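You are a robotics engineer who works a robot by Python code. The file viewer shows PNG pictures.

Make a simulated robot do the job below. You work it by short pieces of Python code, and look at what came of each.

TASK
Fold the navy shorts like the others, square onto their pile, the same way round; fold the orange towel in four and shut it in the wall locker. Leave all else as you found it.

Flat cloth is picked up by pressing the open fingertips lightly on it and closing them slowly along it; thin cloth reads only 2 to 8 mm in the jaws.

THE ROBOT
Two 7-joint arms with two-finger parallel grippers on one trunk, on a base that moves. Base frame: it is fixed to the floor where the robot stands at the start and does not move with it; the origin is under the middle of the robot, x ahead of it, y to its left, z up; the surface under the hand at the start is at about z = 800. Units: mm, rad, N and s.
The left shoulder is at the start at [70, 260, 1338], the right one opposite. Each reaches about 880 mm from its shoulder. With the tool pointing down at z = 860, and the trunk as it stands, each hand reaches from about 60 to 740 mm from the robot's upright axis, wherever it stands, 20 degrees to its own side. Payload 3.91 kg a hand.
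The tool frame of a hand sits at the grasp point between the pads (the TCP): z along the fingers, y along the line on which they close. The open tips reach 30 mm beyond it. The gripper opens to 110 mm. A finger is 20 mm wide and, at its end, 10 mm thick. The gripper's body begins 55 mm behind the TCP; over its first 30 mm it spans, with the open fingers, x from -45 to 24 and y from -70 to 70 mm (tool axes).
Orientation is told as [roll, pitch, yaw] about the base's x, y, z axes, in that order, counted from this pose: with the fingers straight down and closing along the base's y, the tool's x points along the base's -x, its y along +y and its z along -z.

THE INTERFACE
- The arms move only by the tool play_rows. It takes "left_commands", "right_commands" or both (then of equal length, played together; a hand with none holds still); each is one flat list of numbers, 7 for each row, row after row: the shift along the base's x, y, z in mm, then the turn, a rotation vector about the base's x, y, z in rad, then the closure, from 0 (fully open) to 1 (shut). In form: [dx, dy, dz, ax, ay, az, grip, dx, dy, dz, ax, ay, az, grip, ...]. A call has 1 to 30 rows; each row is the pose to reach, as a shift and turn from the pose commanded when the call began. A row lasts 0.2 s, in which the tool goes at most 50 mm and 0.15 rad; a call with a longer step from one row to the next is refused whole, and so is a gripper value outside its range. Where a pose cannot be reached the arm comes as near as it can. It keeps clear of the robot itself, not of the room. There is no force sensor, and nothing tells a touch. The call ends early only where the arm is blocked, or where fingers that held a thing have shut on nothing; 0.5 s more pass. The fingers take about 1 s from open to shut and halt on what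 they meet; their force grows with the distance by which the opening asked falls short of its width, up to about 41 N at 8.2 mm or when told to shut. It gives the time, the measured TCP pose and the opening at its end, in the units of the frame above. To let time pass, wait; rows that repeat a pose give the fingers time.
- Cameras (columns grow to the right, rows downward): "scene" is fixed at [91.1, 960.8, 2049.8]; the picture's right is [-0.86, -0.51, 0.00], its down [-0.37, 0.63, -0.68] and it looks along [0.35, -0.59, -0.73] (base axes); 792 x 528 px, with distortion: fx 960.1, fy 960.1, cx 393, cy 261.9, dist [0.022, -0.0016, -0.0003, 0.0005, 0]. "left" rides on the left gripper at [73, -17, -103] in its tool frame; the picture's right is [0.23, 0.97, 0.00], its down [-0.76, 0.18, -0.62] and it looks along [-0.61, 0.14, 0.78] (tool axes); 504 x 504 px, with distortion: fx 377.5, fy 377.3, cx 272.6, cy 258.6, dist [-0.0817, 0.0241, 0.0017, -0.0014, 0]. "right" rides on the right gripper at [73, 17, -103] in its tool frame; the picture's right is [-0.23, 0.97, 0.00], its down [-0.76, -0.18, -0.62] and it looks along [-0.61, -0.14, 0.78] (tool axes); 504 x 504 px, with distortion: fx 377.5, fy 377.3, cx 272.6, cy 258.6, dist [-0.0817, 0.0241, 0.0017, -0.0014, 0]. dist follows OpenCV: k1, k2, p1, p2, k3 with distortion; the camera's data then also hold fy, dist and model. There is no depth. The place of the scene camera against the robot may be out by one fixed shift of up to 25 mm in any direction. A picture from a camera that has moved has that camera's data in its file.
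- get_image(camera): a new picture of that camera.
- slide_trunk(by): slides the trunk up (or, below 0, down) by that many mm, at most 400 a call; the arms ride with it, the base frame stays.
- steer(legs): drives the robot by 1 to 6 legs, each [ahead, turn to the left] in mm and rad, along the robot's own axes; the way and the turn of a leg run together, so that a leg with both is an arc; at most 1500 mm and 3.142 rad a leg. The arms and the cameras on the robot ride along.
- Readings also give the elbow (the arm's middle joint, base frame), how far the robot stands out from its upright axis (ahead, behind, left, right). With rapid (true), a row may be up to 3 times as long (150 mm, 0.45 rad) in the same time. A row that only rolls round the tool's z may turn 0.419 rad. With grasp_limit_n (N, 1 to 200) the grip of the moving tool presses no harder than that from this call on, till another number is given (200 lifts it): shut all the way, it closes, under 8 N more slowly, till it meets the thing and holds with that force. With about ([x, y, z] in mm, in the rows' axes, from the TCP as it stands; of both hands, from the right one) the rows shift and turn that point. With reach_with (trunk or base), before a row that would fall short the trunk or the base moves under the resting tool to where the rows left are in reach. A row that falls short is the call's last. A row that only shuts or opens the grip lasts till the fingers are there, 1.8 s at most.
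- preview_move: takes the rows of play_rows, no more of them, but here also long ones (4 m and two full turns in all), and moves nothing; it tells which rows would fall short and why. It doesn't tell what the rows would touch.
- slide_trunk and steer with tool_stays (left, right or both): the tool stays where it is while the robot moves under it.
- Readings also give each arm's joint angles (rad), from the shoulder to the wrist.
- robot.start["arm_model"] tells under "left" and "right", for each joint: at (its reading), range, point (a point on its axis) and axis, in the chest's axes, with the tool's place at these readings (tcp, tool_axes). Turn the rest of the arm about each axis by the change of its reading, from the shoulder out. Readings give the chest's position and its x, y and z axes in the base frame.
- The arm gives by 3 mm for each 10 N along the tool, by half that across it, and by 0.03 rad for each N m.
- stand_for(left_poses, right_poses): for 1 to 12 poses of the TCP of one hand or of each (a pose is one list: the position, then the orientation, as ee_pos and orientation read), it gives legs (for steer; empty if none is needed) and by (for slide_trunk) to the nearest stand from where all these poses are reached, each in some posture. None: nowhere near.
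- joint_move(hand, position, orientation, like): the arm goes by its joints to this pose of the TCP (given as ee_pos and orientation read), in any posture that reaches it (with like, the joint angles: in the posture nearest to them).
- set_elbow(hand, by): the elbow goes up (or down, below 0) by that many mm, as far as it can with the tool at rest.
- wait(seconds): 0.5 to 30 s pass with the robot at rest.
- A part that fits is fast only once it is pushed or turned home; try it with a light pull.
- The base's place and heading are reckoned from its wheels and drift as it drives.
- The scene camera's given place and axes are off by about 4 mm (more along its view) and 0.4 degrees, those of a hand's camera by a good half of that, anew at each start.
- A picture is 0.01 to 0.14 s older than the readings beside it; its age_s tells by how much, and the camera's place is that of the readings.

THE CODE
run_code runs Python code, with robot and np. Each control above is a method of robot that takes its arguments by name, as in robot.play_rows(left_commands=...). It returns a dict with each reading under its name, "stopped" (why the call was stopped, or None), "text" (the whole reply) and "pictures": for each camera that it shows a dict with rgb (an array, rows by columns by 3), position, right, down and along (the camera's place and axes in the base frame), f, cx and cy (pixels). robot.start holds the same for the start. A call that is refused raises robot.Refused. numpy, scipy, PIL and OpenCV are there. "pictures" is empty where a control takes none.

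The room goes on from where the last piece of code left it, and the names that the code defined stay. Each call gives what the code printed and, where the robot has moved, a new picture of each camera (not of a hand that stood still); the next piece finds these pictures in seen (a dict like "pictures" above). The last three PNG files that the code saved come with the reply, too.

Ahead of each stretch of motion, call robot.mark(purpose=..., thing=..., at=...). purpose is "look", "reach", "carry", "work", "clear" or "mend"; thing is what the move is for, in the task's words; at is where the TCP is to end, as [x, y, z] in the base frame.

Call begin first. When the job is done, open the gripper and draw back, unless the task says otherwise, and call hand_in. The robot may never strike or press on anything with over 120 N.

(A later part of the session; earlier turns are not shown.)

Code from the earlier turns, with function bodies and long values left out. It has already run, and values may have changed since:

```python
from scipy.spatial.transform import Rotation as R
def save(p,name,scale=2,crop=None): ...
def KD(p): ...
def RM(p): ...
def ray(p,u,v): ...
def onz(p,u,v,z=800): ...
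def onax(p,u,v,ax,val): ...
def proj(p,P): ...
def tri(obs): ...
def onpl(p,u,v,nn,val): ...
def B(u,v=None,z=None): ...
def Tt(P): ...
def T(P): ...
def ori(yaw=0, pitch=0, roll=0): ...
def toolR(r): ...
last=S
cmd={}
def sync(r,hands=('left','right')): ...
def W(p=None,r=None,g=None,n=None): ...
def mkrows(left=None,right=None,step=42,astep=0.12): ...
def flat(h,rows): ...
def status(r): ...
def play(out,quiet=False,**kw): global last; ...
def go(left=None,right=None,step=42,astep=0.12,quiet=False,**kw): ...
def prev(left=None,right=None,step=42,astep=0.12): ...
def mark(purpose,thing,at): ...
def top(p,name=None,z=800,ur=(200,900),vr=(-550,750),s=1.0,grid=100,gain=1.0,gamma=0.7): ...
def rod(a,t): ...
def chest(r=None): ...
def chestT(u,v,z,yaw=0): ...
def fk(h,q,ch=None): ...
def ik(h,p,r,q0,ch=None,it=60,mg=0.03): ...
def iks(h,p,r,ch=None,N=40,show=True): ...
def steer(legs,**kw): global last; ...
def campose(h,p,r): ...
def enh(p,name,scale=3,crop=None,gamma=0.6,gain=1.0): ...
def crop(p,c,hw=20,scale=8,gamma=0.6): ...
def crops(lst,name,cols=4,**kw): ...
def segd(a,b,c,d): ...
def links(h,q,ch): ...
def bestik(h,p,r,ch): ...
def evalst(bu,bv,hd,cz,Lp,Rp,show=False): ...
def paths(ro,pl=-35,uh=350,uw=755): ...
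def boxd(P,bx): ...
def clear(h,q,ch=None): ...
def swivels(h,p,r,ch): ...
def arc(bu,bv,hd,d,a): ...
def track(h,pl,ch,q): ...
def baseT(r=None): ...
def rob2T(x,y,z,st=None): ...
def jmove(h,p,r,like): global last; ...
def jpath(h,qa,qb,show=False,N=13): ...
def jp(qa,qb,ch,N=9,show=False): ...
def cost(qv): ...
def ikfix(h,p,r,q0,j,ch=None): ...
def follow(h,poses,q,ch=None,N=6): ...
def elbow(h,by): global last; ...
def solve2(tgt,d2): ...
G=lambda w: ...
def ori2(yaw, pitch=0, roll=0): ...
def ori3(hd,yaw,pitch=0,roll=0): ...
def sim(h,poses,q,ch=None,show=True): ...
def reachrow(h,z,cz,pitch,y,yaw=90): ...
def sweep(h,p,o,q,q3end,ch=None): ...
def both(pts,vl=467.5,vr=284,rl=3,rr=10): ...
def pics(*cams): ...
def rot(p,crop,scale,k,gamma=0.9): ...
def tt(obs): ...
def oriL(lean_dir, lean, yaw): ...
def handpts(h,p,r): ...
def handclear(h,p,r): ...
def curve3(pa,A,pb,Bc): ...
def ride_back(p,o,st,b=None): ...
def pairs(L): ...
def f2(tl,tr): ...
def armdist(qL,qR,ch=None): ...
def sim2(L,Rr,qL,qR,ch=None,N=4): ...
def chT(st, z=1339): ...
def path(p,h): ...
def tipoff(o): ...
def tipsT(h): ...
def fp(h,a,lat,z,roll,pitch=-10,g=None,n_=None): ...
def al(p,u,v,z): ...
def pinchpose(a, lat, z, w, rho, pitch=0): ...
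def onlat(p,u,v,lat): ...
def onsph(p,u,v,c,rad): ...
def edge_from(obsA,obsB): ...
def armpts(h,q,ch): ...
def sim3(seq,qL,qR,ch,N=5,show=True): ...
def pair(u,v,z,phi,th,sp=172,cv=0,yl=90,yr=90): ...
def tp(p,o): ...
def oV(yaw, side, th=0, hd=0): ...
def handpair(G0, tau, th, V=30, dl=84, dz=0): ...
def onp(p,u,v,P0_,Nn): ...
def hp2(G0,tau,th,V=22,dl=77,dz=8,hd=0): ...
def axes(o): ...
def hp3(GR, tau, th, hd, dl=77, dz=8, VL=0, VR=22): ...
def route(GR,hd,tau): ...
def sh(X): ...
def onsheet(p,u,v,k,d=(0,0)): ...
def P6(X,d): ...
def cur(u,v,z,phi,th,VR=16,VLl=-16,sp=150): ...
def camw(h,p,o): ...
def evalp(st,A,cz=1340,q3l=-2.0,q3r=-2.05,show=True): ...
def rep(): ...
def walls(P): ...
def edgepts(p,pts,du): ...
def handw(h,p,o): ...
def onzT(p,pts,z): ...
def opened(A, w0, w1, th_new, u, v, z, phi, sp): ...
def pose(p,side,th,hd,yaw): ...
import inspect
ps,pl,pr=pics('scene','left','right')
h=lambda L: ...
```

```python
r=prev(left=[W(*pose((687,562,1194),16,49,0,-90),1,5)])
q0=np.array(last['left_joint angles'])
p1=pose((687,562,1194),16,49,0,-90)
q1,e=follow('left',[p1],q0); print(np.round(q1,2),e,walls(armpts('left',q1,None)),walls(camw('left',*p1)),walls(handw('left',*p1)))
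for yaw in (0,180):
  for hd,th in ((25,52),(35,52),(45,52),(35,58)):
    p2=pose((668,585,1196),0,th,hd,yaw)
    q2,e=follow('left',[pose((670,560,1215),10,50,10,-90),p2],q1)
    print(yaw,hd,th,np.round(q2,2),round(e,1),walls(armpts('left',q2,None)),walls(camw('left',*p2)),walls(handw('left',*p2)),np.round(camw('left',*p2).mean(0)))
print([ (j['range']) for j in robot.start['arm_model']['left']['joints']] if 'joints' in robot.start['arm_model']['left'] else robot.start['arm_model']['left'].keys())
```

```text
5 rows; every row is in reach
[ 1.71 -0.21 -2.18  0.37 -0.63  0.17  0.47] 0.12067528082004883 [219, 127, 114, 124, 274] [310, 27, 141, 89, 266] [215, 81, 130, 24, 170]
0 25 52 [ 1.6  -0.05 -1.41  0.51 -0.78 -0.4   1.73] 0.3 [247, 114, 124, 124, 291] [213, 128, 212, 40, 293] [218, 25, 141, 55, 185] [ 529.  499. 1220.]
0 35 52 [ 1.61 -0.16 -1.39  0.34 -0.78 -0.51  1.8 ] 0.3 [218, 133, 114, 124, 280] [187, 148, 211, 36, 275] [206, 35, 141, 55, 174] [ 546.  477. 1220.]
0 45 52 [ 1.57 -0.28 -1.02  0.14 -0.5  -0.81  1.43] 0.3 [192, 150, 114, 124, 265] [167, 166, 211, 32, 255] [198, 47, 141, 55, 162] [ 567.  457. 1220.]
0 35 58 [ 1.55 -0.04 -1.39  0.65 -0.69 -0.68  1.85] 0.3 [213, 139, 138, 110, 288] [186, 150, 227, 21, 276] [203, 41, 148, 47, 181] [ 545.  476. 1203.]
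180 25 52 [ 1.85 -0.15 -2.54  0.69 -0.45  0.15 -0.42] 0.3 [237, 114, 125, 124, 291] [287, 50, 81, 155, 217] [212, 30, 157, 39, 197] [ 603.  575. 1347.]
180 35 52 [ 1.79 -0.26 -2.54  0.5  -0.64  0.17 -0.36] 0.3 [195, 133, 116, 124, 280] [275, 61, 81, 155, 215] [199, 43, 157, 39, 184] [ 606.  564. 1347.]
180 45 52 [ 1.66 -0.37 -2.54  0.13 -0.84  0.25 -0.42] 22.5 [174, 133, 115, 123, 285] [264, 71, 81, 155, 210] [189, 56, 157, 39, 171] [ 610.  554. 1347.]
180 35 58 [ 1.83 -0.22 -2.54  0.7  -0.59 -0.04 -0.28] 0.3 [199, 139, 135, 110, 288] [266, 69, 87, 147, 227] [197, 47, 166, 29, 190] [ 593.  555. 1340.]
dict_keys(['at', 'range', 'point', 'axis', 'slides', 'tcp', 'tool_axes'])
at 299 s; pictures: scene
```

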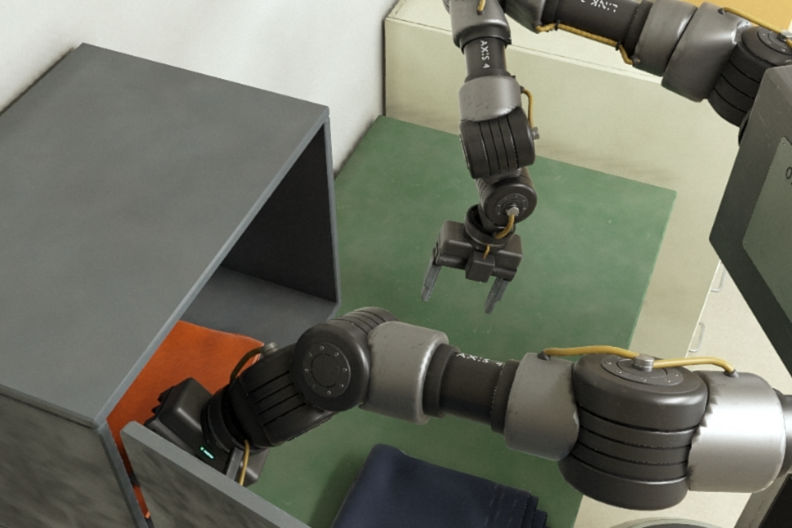

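```python
p1=pose((684,562,1194.3),16,47,0,-90)
mark('carry','orange towel',p1[0])
r=go(left=[W(*p1,1,5)])
rep()
pl,=pics('left'); lJ=pl
top(pl,'t.png',1190,(540,850),(480,660),3,20)
```

```text
left tcp [ 663.5  551.6 1214.8] ypr [-78.2  11.   48.3] w 0.0 elbow [ 244.4  414.  1373. ] q [1.717, -0.243, -2.258, 0.318, -0.642, 0.257, 0.499]
right tcp [ 474.8   53.6 1013.7] ypr [111.   -4.  -14.4] w 84.4 elbow [ 546.8 -151.6 1383. ] q [1.775, 0.724, -2.201, 2.33, -1.068, -0.471, 1.726]
t 300.2 base [-38.9, 44.3, 0.735] chest z 1339.7 stopped None
walls L [211, 130, 109, 129, 273] R [253, 621, 306, 253, 451] door 130 tips [ 685.  560. 1195.] [481.  58. 985.]
at 300 s; pictures: scene, left, t.png
```

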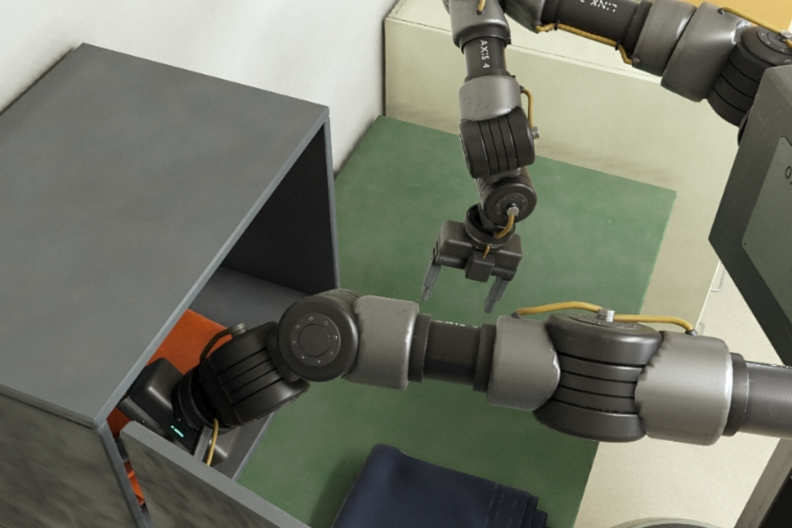

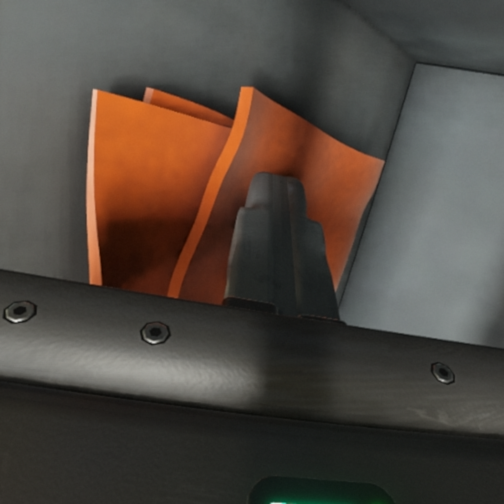

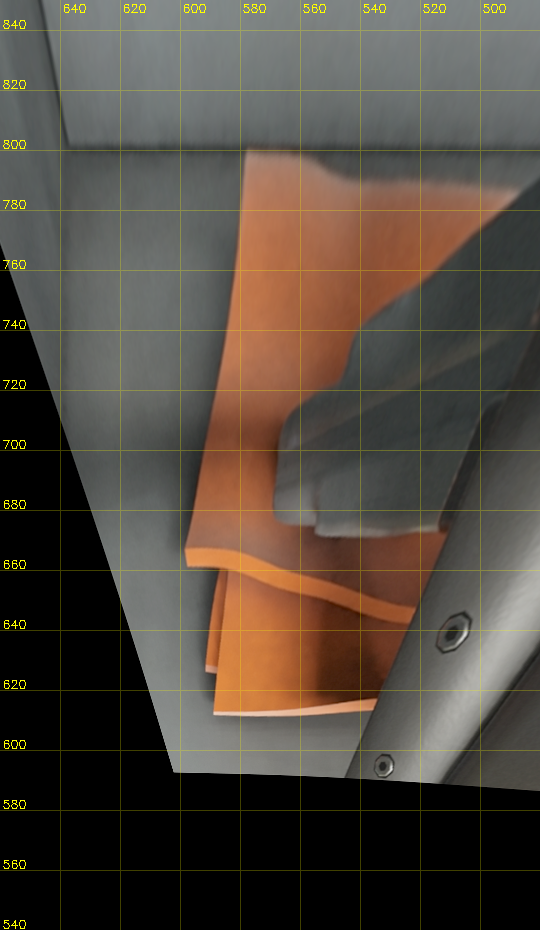

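```python
print(onzT(pl,[(251,87),(243,87)],1196),onzT(pl,[(251,87)],1190),onzT(pl,[(97,90),(97,200),(102,283)],1185),onzT(pl,[(153,89)],1181))
def chk(h,poses,q=None,N=5):
    q=np.array(last[h+'_joint angles']) if q is None else q
    p0,r0=Tt(cmd[h][0]),cmd[h][1]; mn=None
    for p,o in poses:
        for s in np.linspace(0,1,N+1)[1:]:
            pp=p0+s*(p-p0); oo=R.from_rotvec(s*(o*r0.inv()).as_rotvec())*r0
            q,a,b=ik(h,B(pp),oo,q,None)
            v=np.array([walls(armpts(h,q,None)),walls(camw(h,pp,oo)),walls(handw(h,pp,oo))]); mn=v if mn is None else np.minimum(mn,v)
        print(np.round(q,2),round(a,1),round(b,3),'door',clear(h,q)[1]); p0,r0=p,o
    print(mn); return q
A=pose((676,562,1210),14,48,3,-100); Bp=pose((660,585,1214),0,52,32,-180)
chk('left',[A,Bp,pose((664,592,1194),0,52,32,-180)])
r=prev(left=[W(*A,1,2),W(*Bp,G(40))])
```

```text
[[660.0, 598.0], [656.0, 597.0]] [[666.0, 598.0]] [[616.0, 589.0], [617.0, 559.0], [620.0, 532.0]] [[635.0, 591.0]]
[ 1.79 -0.16 -2.22  0.52 -0.65  0.17  0.41] 0.1 0.0 door 124
[ 1.89 -0.2  -2.53  0.69 -0.58  0.14 -0.33] 0.0 0.0 door 108
[ 1.83 -0.2  -2.54  0.62 -0.57  0.14 -0.36] 0.1 0.0 door 104
[[212 120 101 122 274]
 [279  26  63  99 220]
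 [195  32 112  30 172]]
11 rows; every row is in reach
at 300 s; pictures: scene
```

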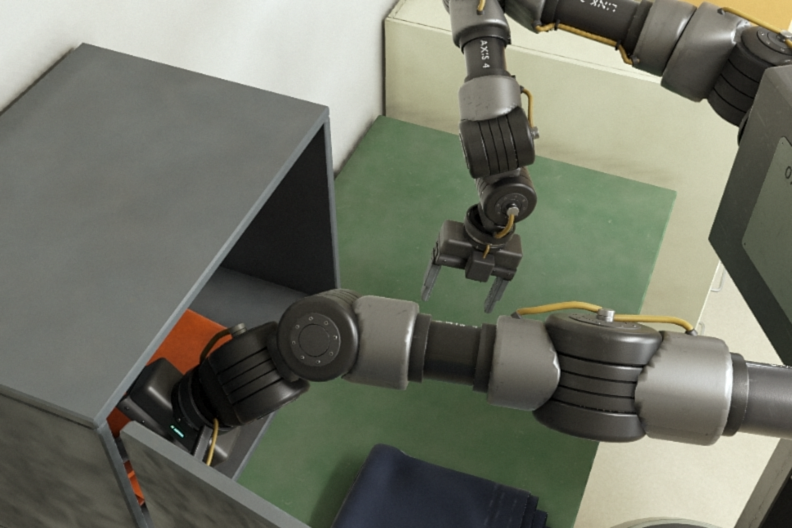

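```python
A=pose((678,564,1209),14,48,3,-100); Bp=pose((666,592,1210),0,52,32,-180)
mark('mend','orange towel (uneven top corner)',Bp[0])
r=go(left=[W(*A,1,2),W(*Bp,G(38))])
rep()
pl,=pics('left'); lK=pl
enh(pl,'l.png',2,None,0.7)
top(pl,'t.png',1188,(580,820),(480,660),4,20)
```

```text
left tcp [ 646.5  579.  1228.8] ypr [-1.483e+02  5.190e+01 -1.000e-01] w 38.0 elbow [ 235.1  433.6 1397. ] q [1.782, -0.182, -2.227, 0.489, -0.724, 0.052, -0.67]
right tcp [ 474.9   54.1 1013.9] ypr [111.   -4.  -14.3] w 84.4 elbow [ 546.8 -151.6 1383. ] q [1.778, 0.724, -2.199, 2.332, -1.07, -0.469, 1.728]
t 302.9 base [-38.9, 44.3, 0.735] chest z 1338.8 stopped None
walls L [217, 121, 105, 139, 285] R [252, 621, 305, 252, 451] door 106 tips [ 667.  591. 1210.] [481.  59. 985.]
at 303 s; pictures: scene, left, l.png, t.png
```

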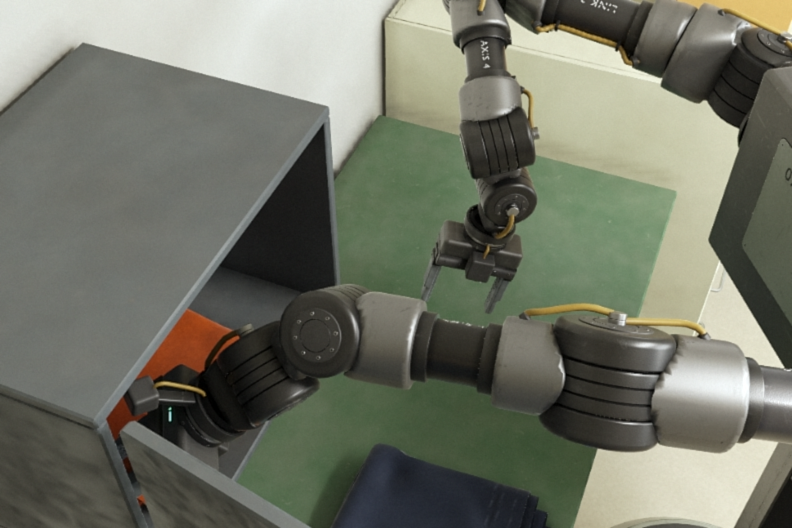

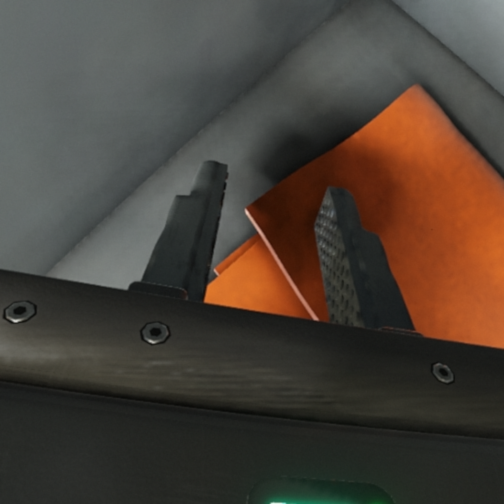

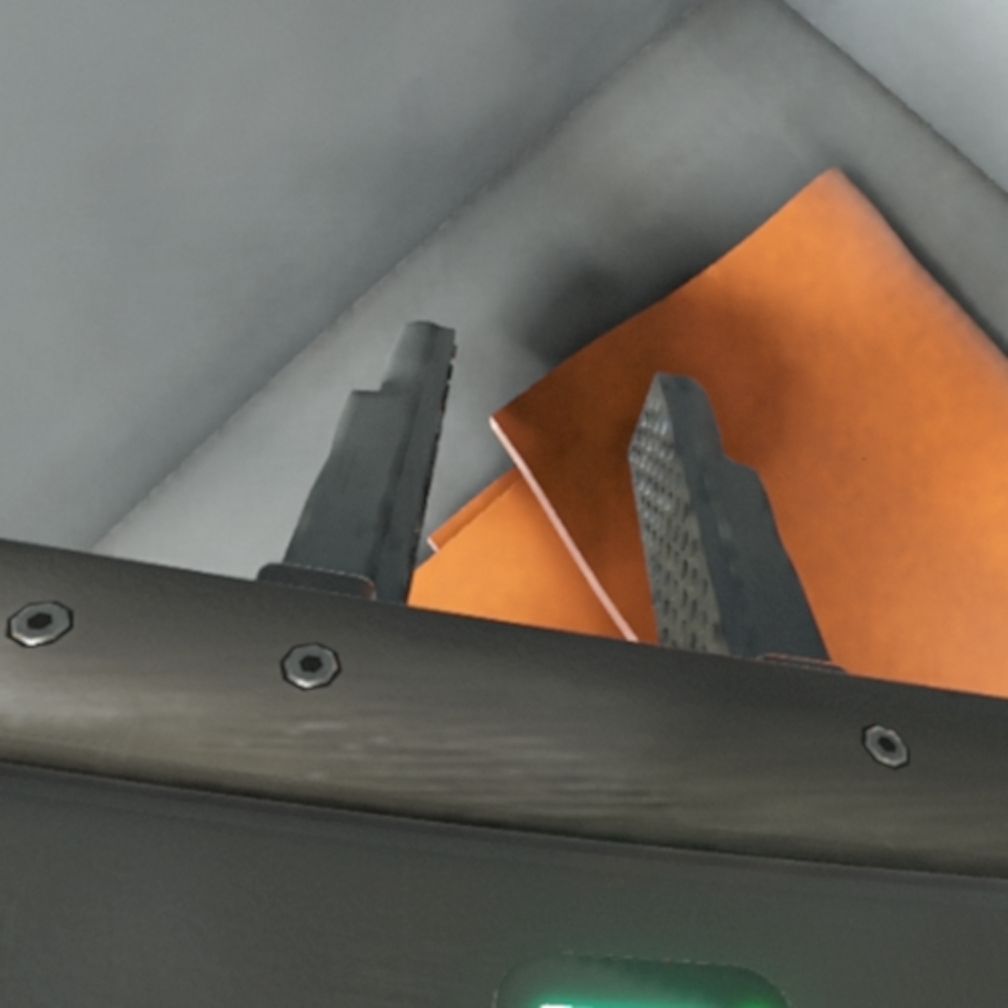

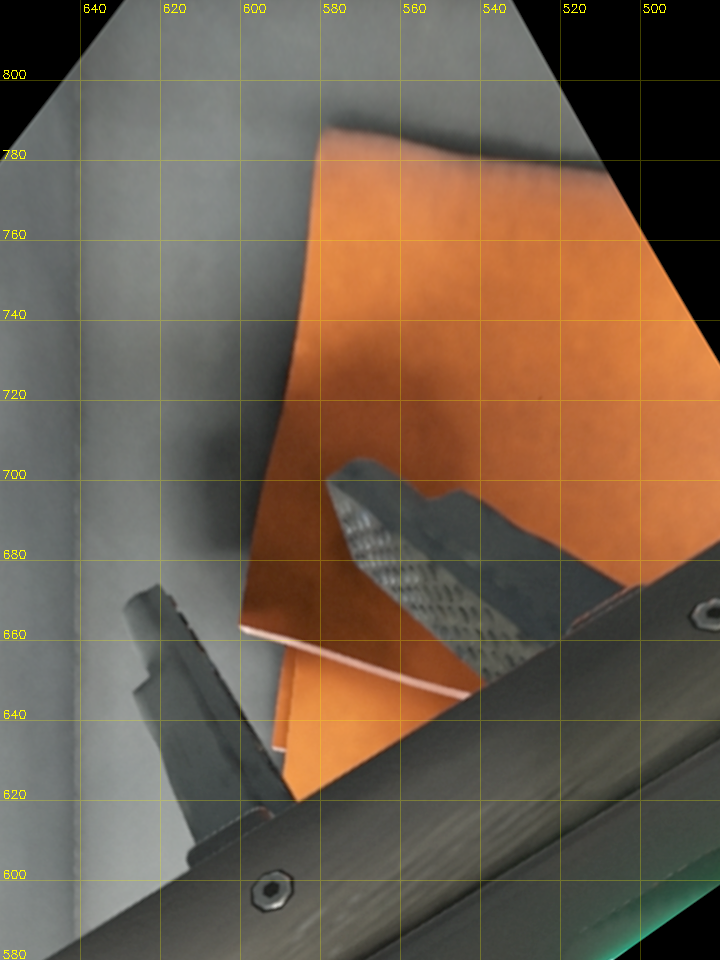

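```python
print(onzT(pl,[(315,228)],1202),onzT(pl,[(247,208)],1188),onzT(pl,[(247,208)],1192))
Cp=pose((671,597,1194.5),0,52,32,-180)
mark('mend','orange towel (uneven top corner)',Cp[0])
r=go(left=[W(*pose((670.5,596.5,1201),0,52,32,-180),G(34),2),W(*Cp,G(34),2)])
print(tipsT('left'))
pl,=pics('left'); lL=pl
enh(pl,'l.png',4,(150,110,410,340),0.7)
top(pl,'t.png',1188,(580,820),(480,660),4,20)
```

```text
[[673.0, 570.0]] [[664.0, 600.0]] [[663.0, 599.0]]
left tcp [ 651.7  583.7 1213.7] ypr [-148.2   51.9    0. ] w 34.0 elbow [ 242.1  419.4 1374. ] q [1.721, -0.227, -2.274, 0.354, -0.696, 0.119, -0.691]
right tcp [ 475.    53.8 1013.7] ypr [111.   -4.  -14.4] w 84.4 elbow [ 546.8 -151.6 1383. ] q [1.778, 0.724, -2.201, 2.332, -1.07, -0.469, 1.728]
t 304.0 base [-38.9, 44.3, 0.735] chest z 1338.9 stopped None
[ 671.74592341  596.09673711 1195.19303462]
at 304 s; pictures: scene, left, l.png, t.png
```

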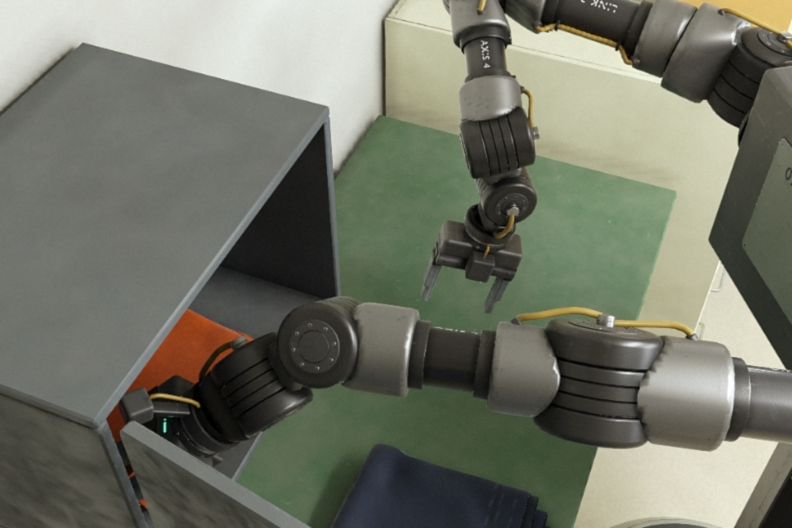

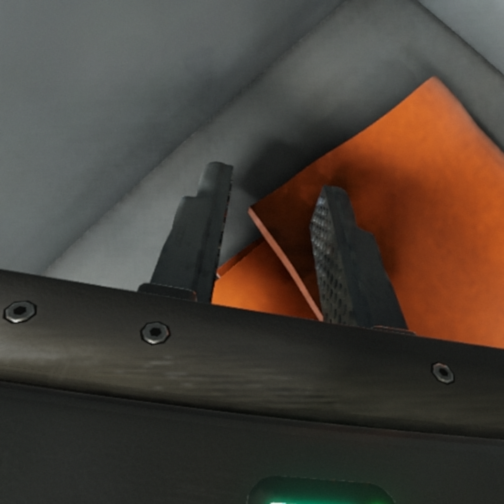

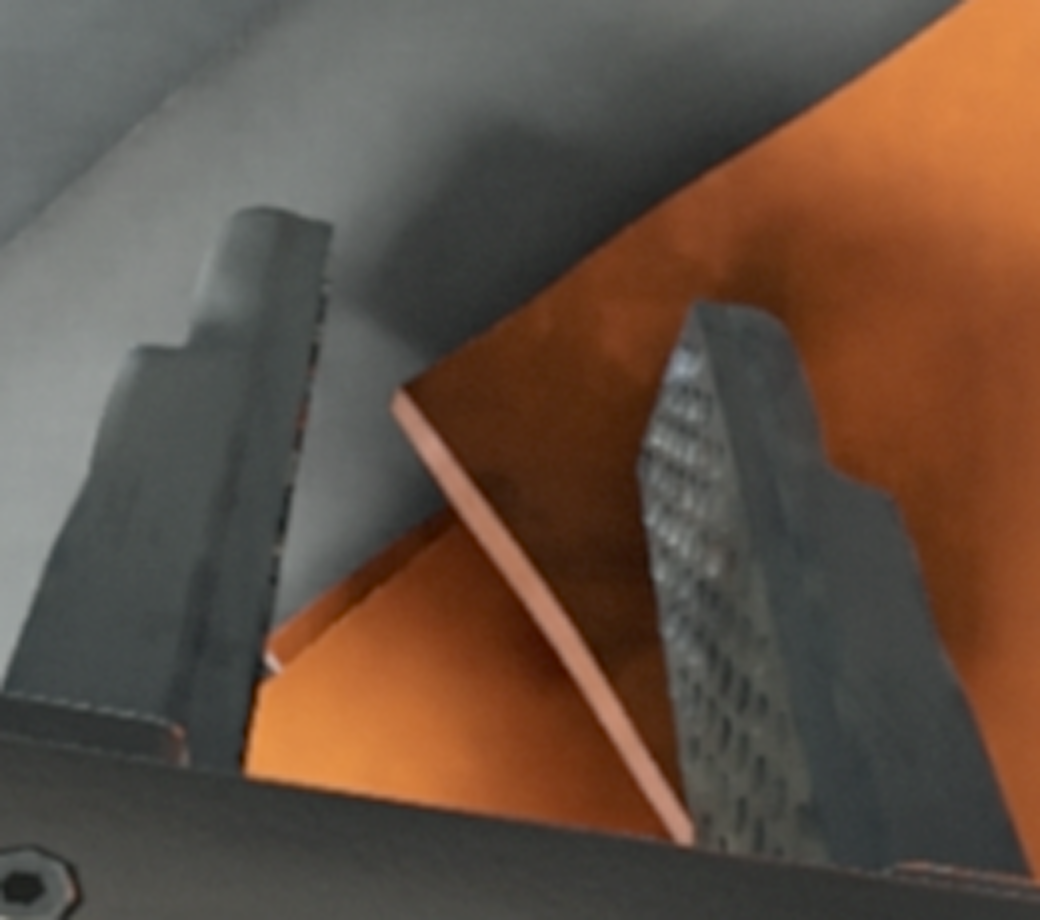

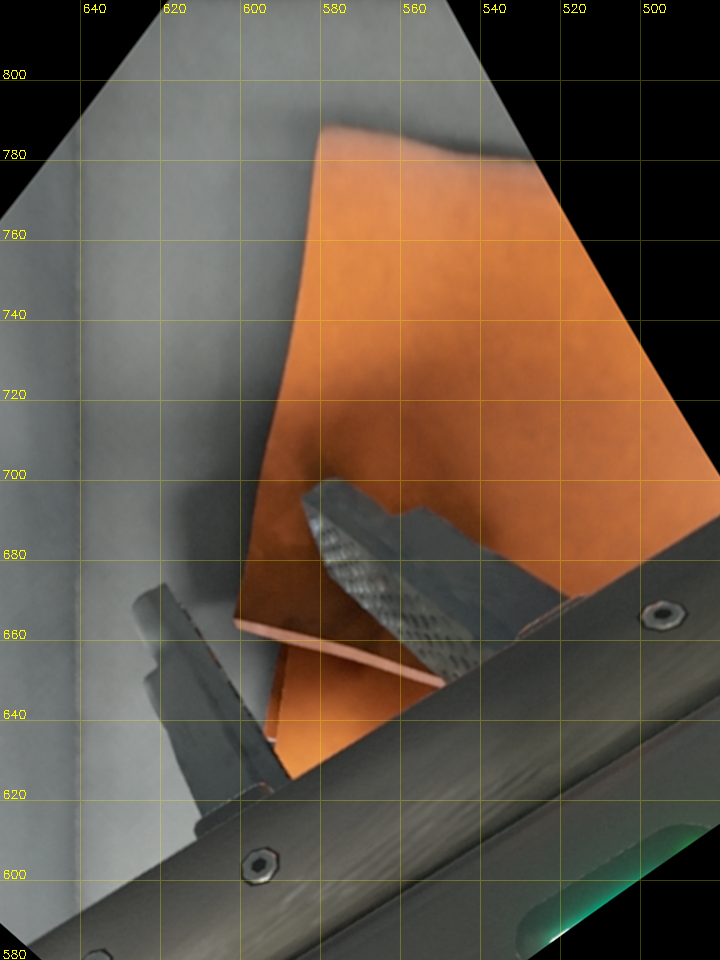

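```python
e=np.array([np.sin(np.radians(32)),-np.cos(np.radians(32)),0])
c0=np.array([671,597,1194.3])
ws=[W(*pose(c0+e*(34-w)/2,0,52,32,-180),G(w),1) for w in (29,24,19,14)]
r=go(left=ws)
print(tipsT('left'))
pl,=pics('left'); lM=pl
enh(pl,'l.png',4,(150,110,410,340),0.7)
top(pl,'t.png',1188,(580,820),(480,660),4,20)
```

```text
left tcp [ 656.8  574.7 1213.7] ypr [-147.9   52.     0.2] w 13.2 elbow [ 248.6  401.3 1362. ] q [1.696, -0.284, -2.374, 0.26, -0.681, 0.202, -0.637]
right tcp [ 474.9   53.9 1013.7] ypr [111.   -4.  -14.4] w 84.4 elbow [ 546.8 -151.6 1383. ] q [1.777, 0.724, -2.201, 2.33, -1.07, -0.469, 1.728]
t 305.5 base [-38.9, 44.3, 0.735] chest z 1339.0 stopped None
[ 676.94082238  587.17502008 1195.24044182]
at 306 s; pictures: scene, left, l.png, t.png
```

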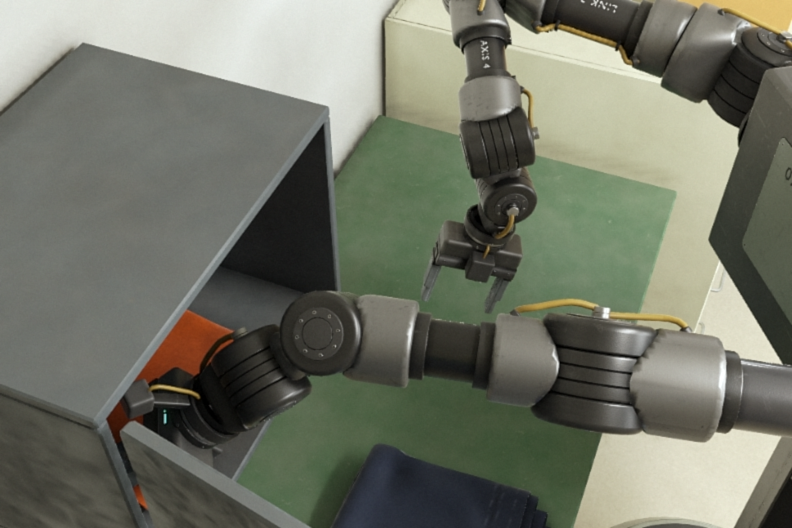

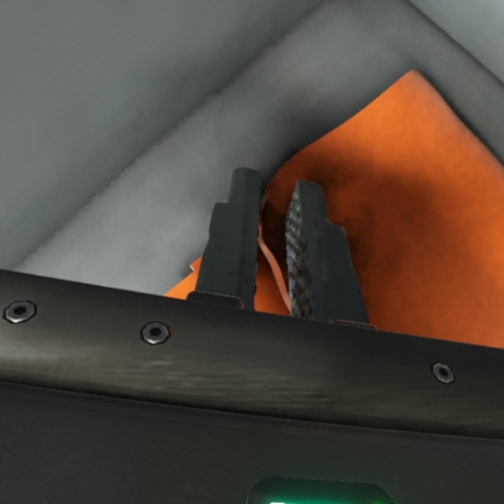

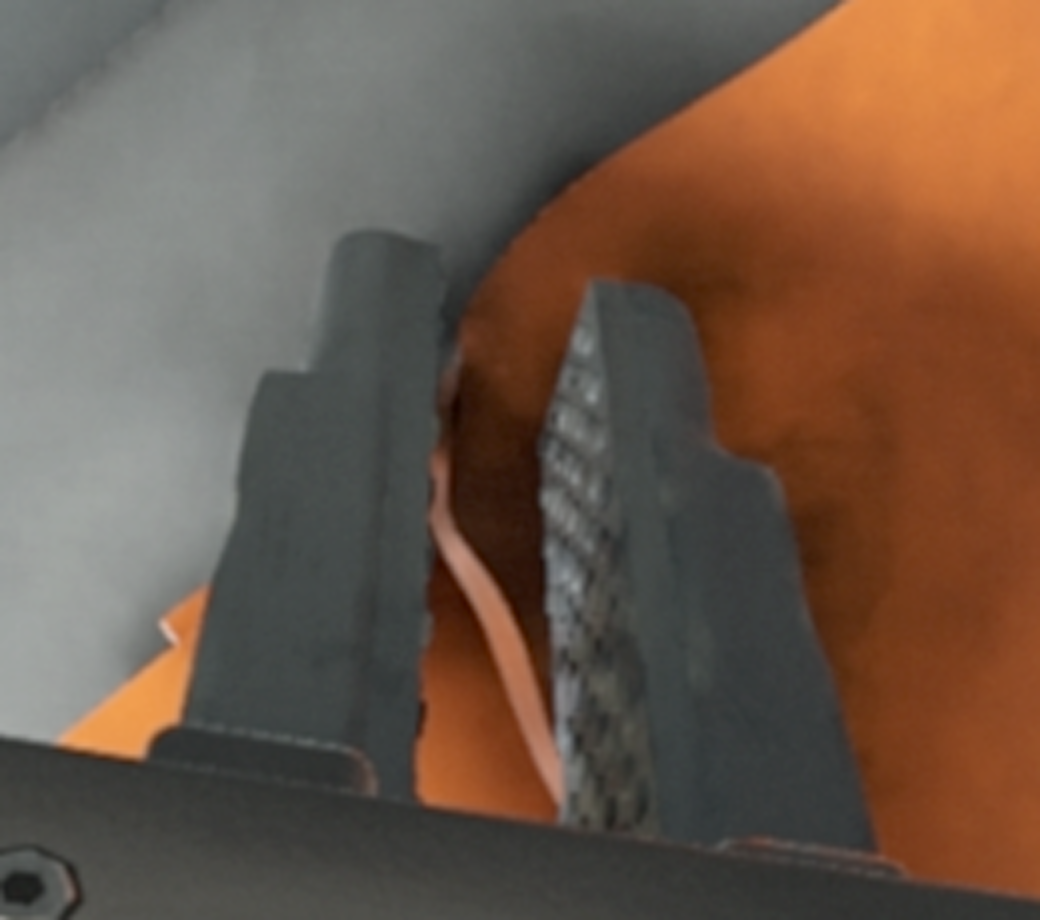

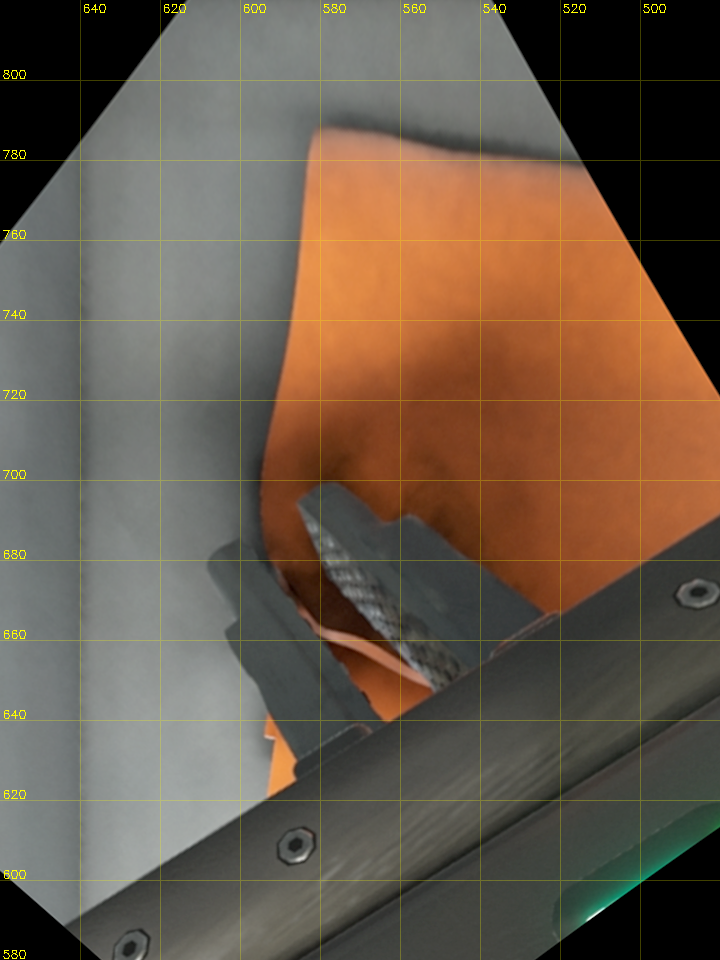

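```python
c1=c0+e*14.5+np.array([0,0,1.5])
r=go(left=[W(*pose(c1,0,52,32,-180),1,2),W(None,None,1,2),W(*pose(c1+np.array([-6,2,9]),0,52,32,-180),1,2)])
print(tipsT('left'))
pl,=pics('left'); lN=pl
enh(pl,'l.png',4,(150,110,410,340),0.7)
top(pl,'t.png',1188,(580,820),(480,660),4,20)
```

```text
left tcp [ 653.   572.7 1224.2] ypr [-147.9   52.     0.2] w 0.0 elbow [ 243.5  415.2 1380. ] q [1.735, -0.234, -2.196, 0.354, -0.74, 0.073, -0.738]
right tcp [ 474.9   53.9 1013.9] ypr [111.   -4.  -14.4] w 84.4 elbow [ 546.8 -151.6 1383. ] q [1.778, 0.724, -2.199, 2.332, -1.07, -0.468, 1.728]
t 307.2 base [-38.9, 44.3, 0.735] chest z 1338.8 stopped None
[ 673.10187139  585.10802823 1205.74044182]
at 307 s; pictures: scene, left, l.png, t.png
```

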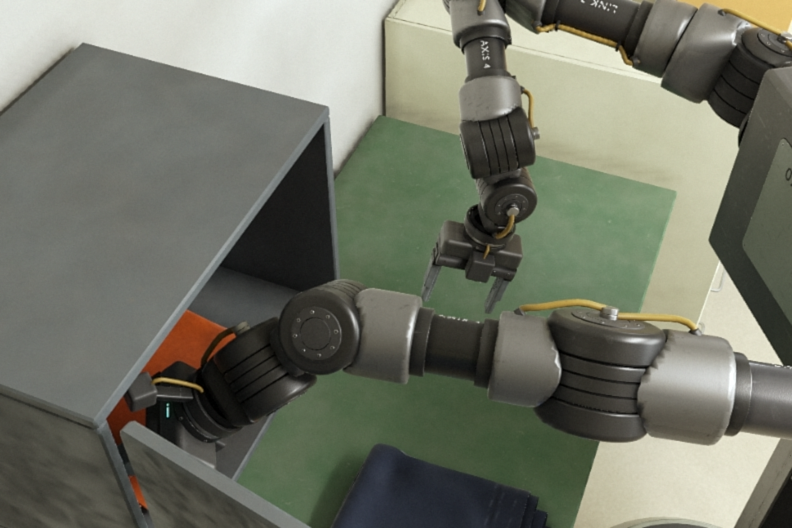

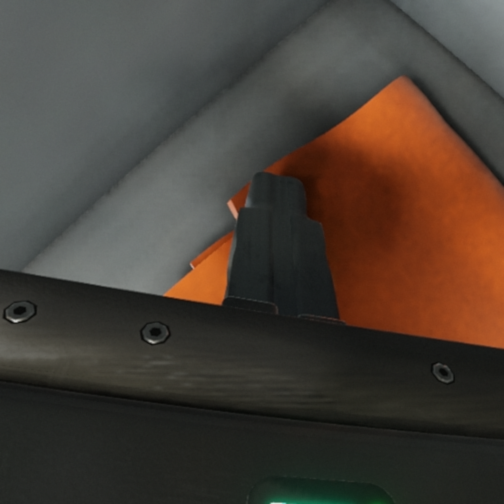

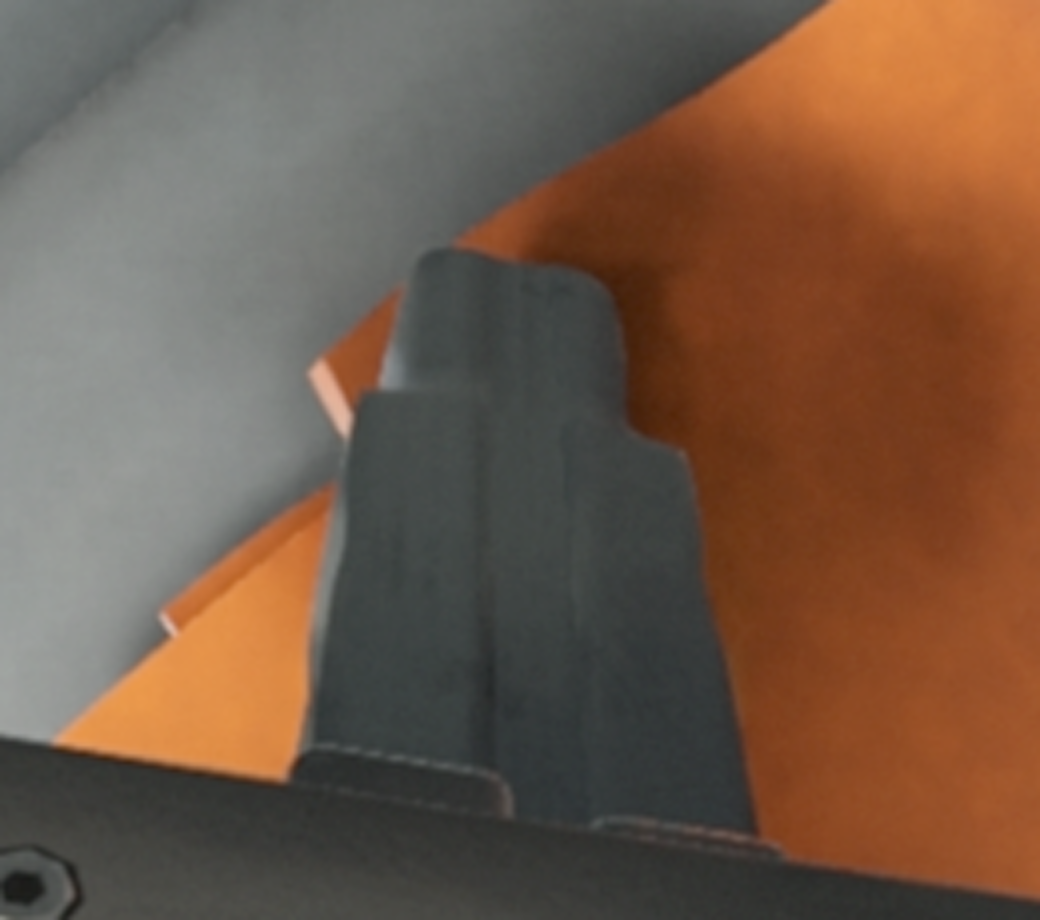

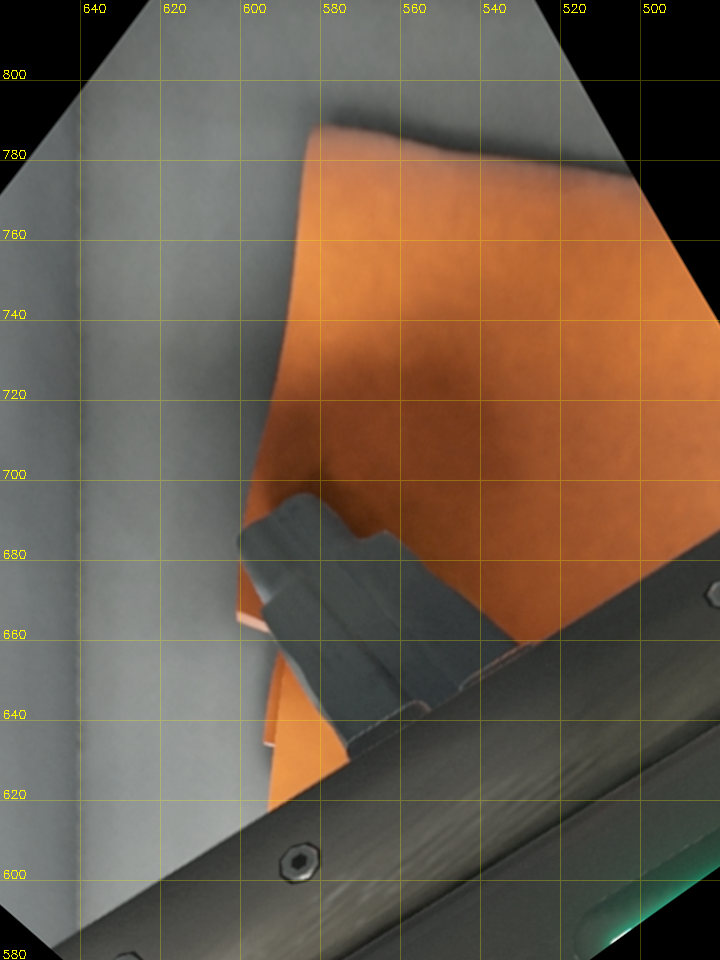

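```python
enh(lM,'a.png',10,(235,160,320,300),0.45)
enh(lL,'b.png',10,(215,160,335,300),0.45)
for P in (lL,lM): print(np.round(Tt(P['position'])))
```

```text
[ 612.  579. 1335.]
[ 617.  570. 1335.]
at 307 s; pictures: a.png, b.png
```

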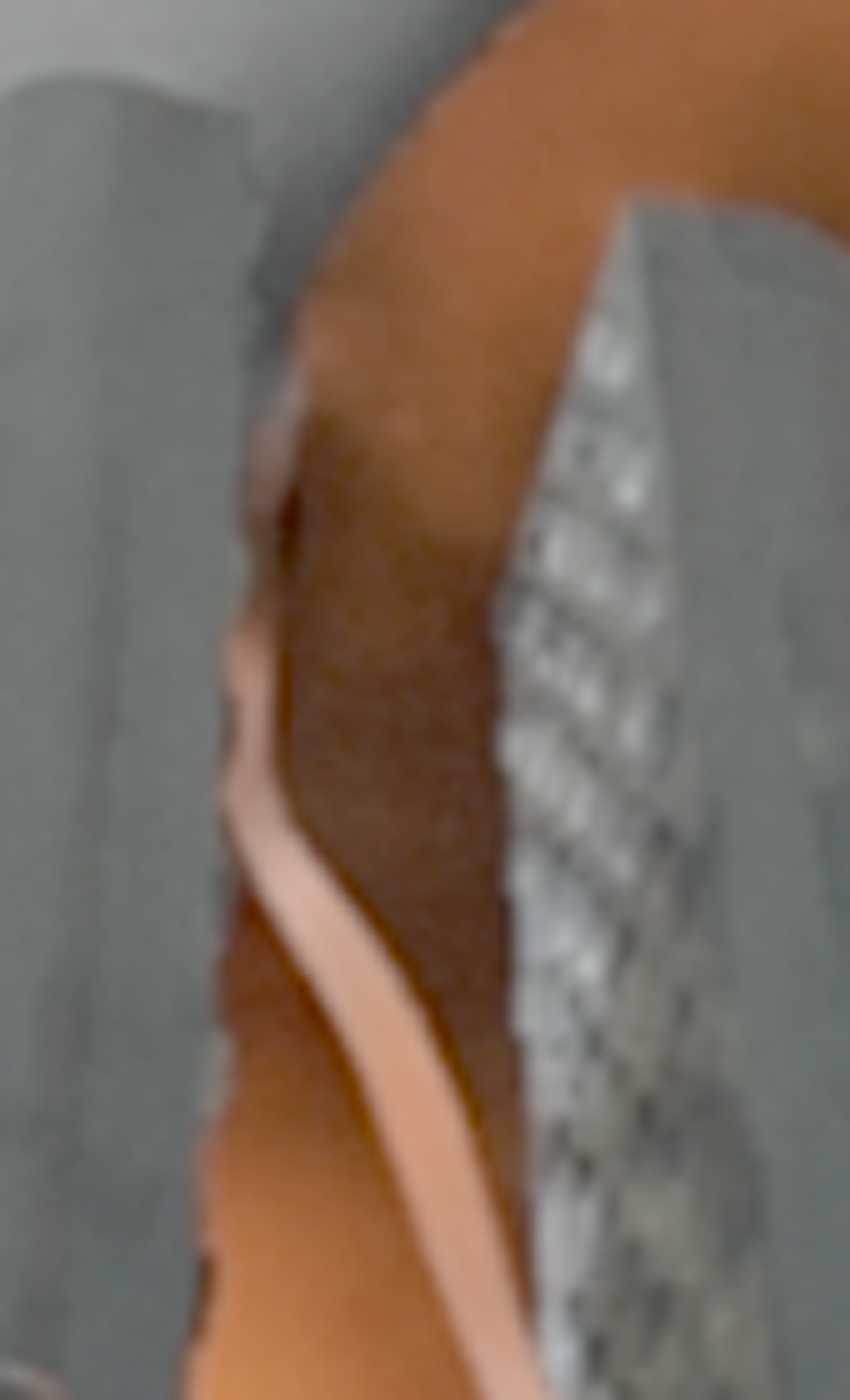

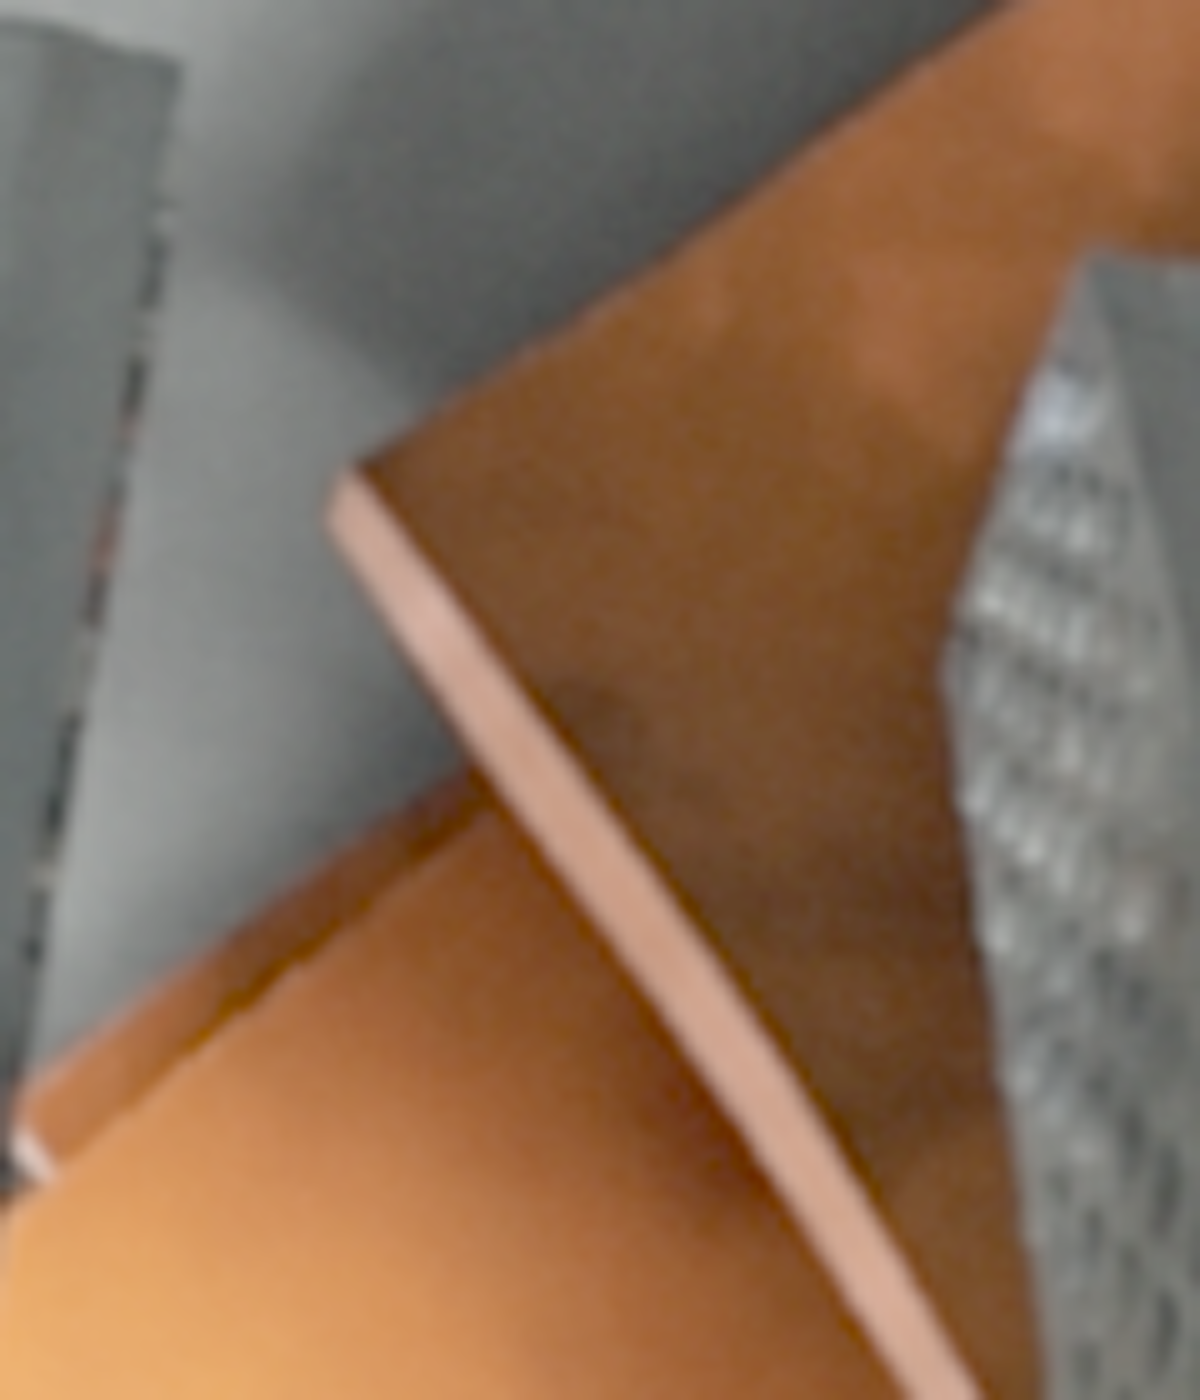

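```python
c0=np.array([675.5,592.5,1194.3])
Cp=pose(c0,0,52,32,-180)
mark('mend','orange towel (uneven top corner)',Cp[0])
r=go(left=[W(*pose(c0+[0,-1,9],0,52,32,-180),G(46),3),W(*Cp,G(46),2)],quiet=True)
print(tipsT('left'),last['left_opening'] if 'left_opening' in last else [k for k in last])
pl,=pics('left'); lO=pl
ws=[W(*pose(c0+e*(46-w)/2,0,52,32,-180),G(w),1) for w in (41,36,31,26,21,16)]
r=go(left=ws)
print(tipsT('left'))
pl,=pics('left'); lP=pl
enh(lO,'a.png',4,(150,110,410,340),0.6)
enh(pl,'l.png',4,(150,110,410,340),0.6)
top(pl,'t.png',1188,(580,820),(480,660),4,20)
```

```text
[ 676.39942948  590.97502264 1195.04044182] ['stopped', 'text', 'time', 'left_ee_pos', 'left_orientation', 'left_width', 'left_joint angles', 'left_elbow', 'right_ee_pos', 'right_orientation', 'right_width', 'right_joint angles', 'right_elbow', "left joints allow a turn about the tool's z of", 'trunk travel left (down, up)', 'robot x, y, heading', 'stands out', 'chest position', 'chest axes', 'pictures']
left tcp [ 662.2  565.7 1213.5] ypr [-147.8   52.2    0.4] w 15.6 elbow [ 249.1  398.2 1366. ] q [1.716, -0.305, -2.562, 0.318, -0.602, 0.274, -0.442]
right tcp [ 474.8   54.  1013.8] ypr [111.   -4.  -14.4] w 84.4 elbow [ 546.8 -151.6 1383. ] q [1.775, 0.724, -2.201, 2.33, -1.068, -0.471, 1.726]
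t 310.2 base [-38.9, 44.3, 0.735] chest z 1340.0 stopped None
[ 682.3561591   578.10065673 1195.11177235]
at 310 s; pictures: scene, left, a.png, l.png, t.png
```

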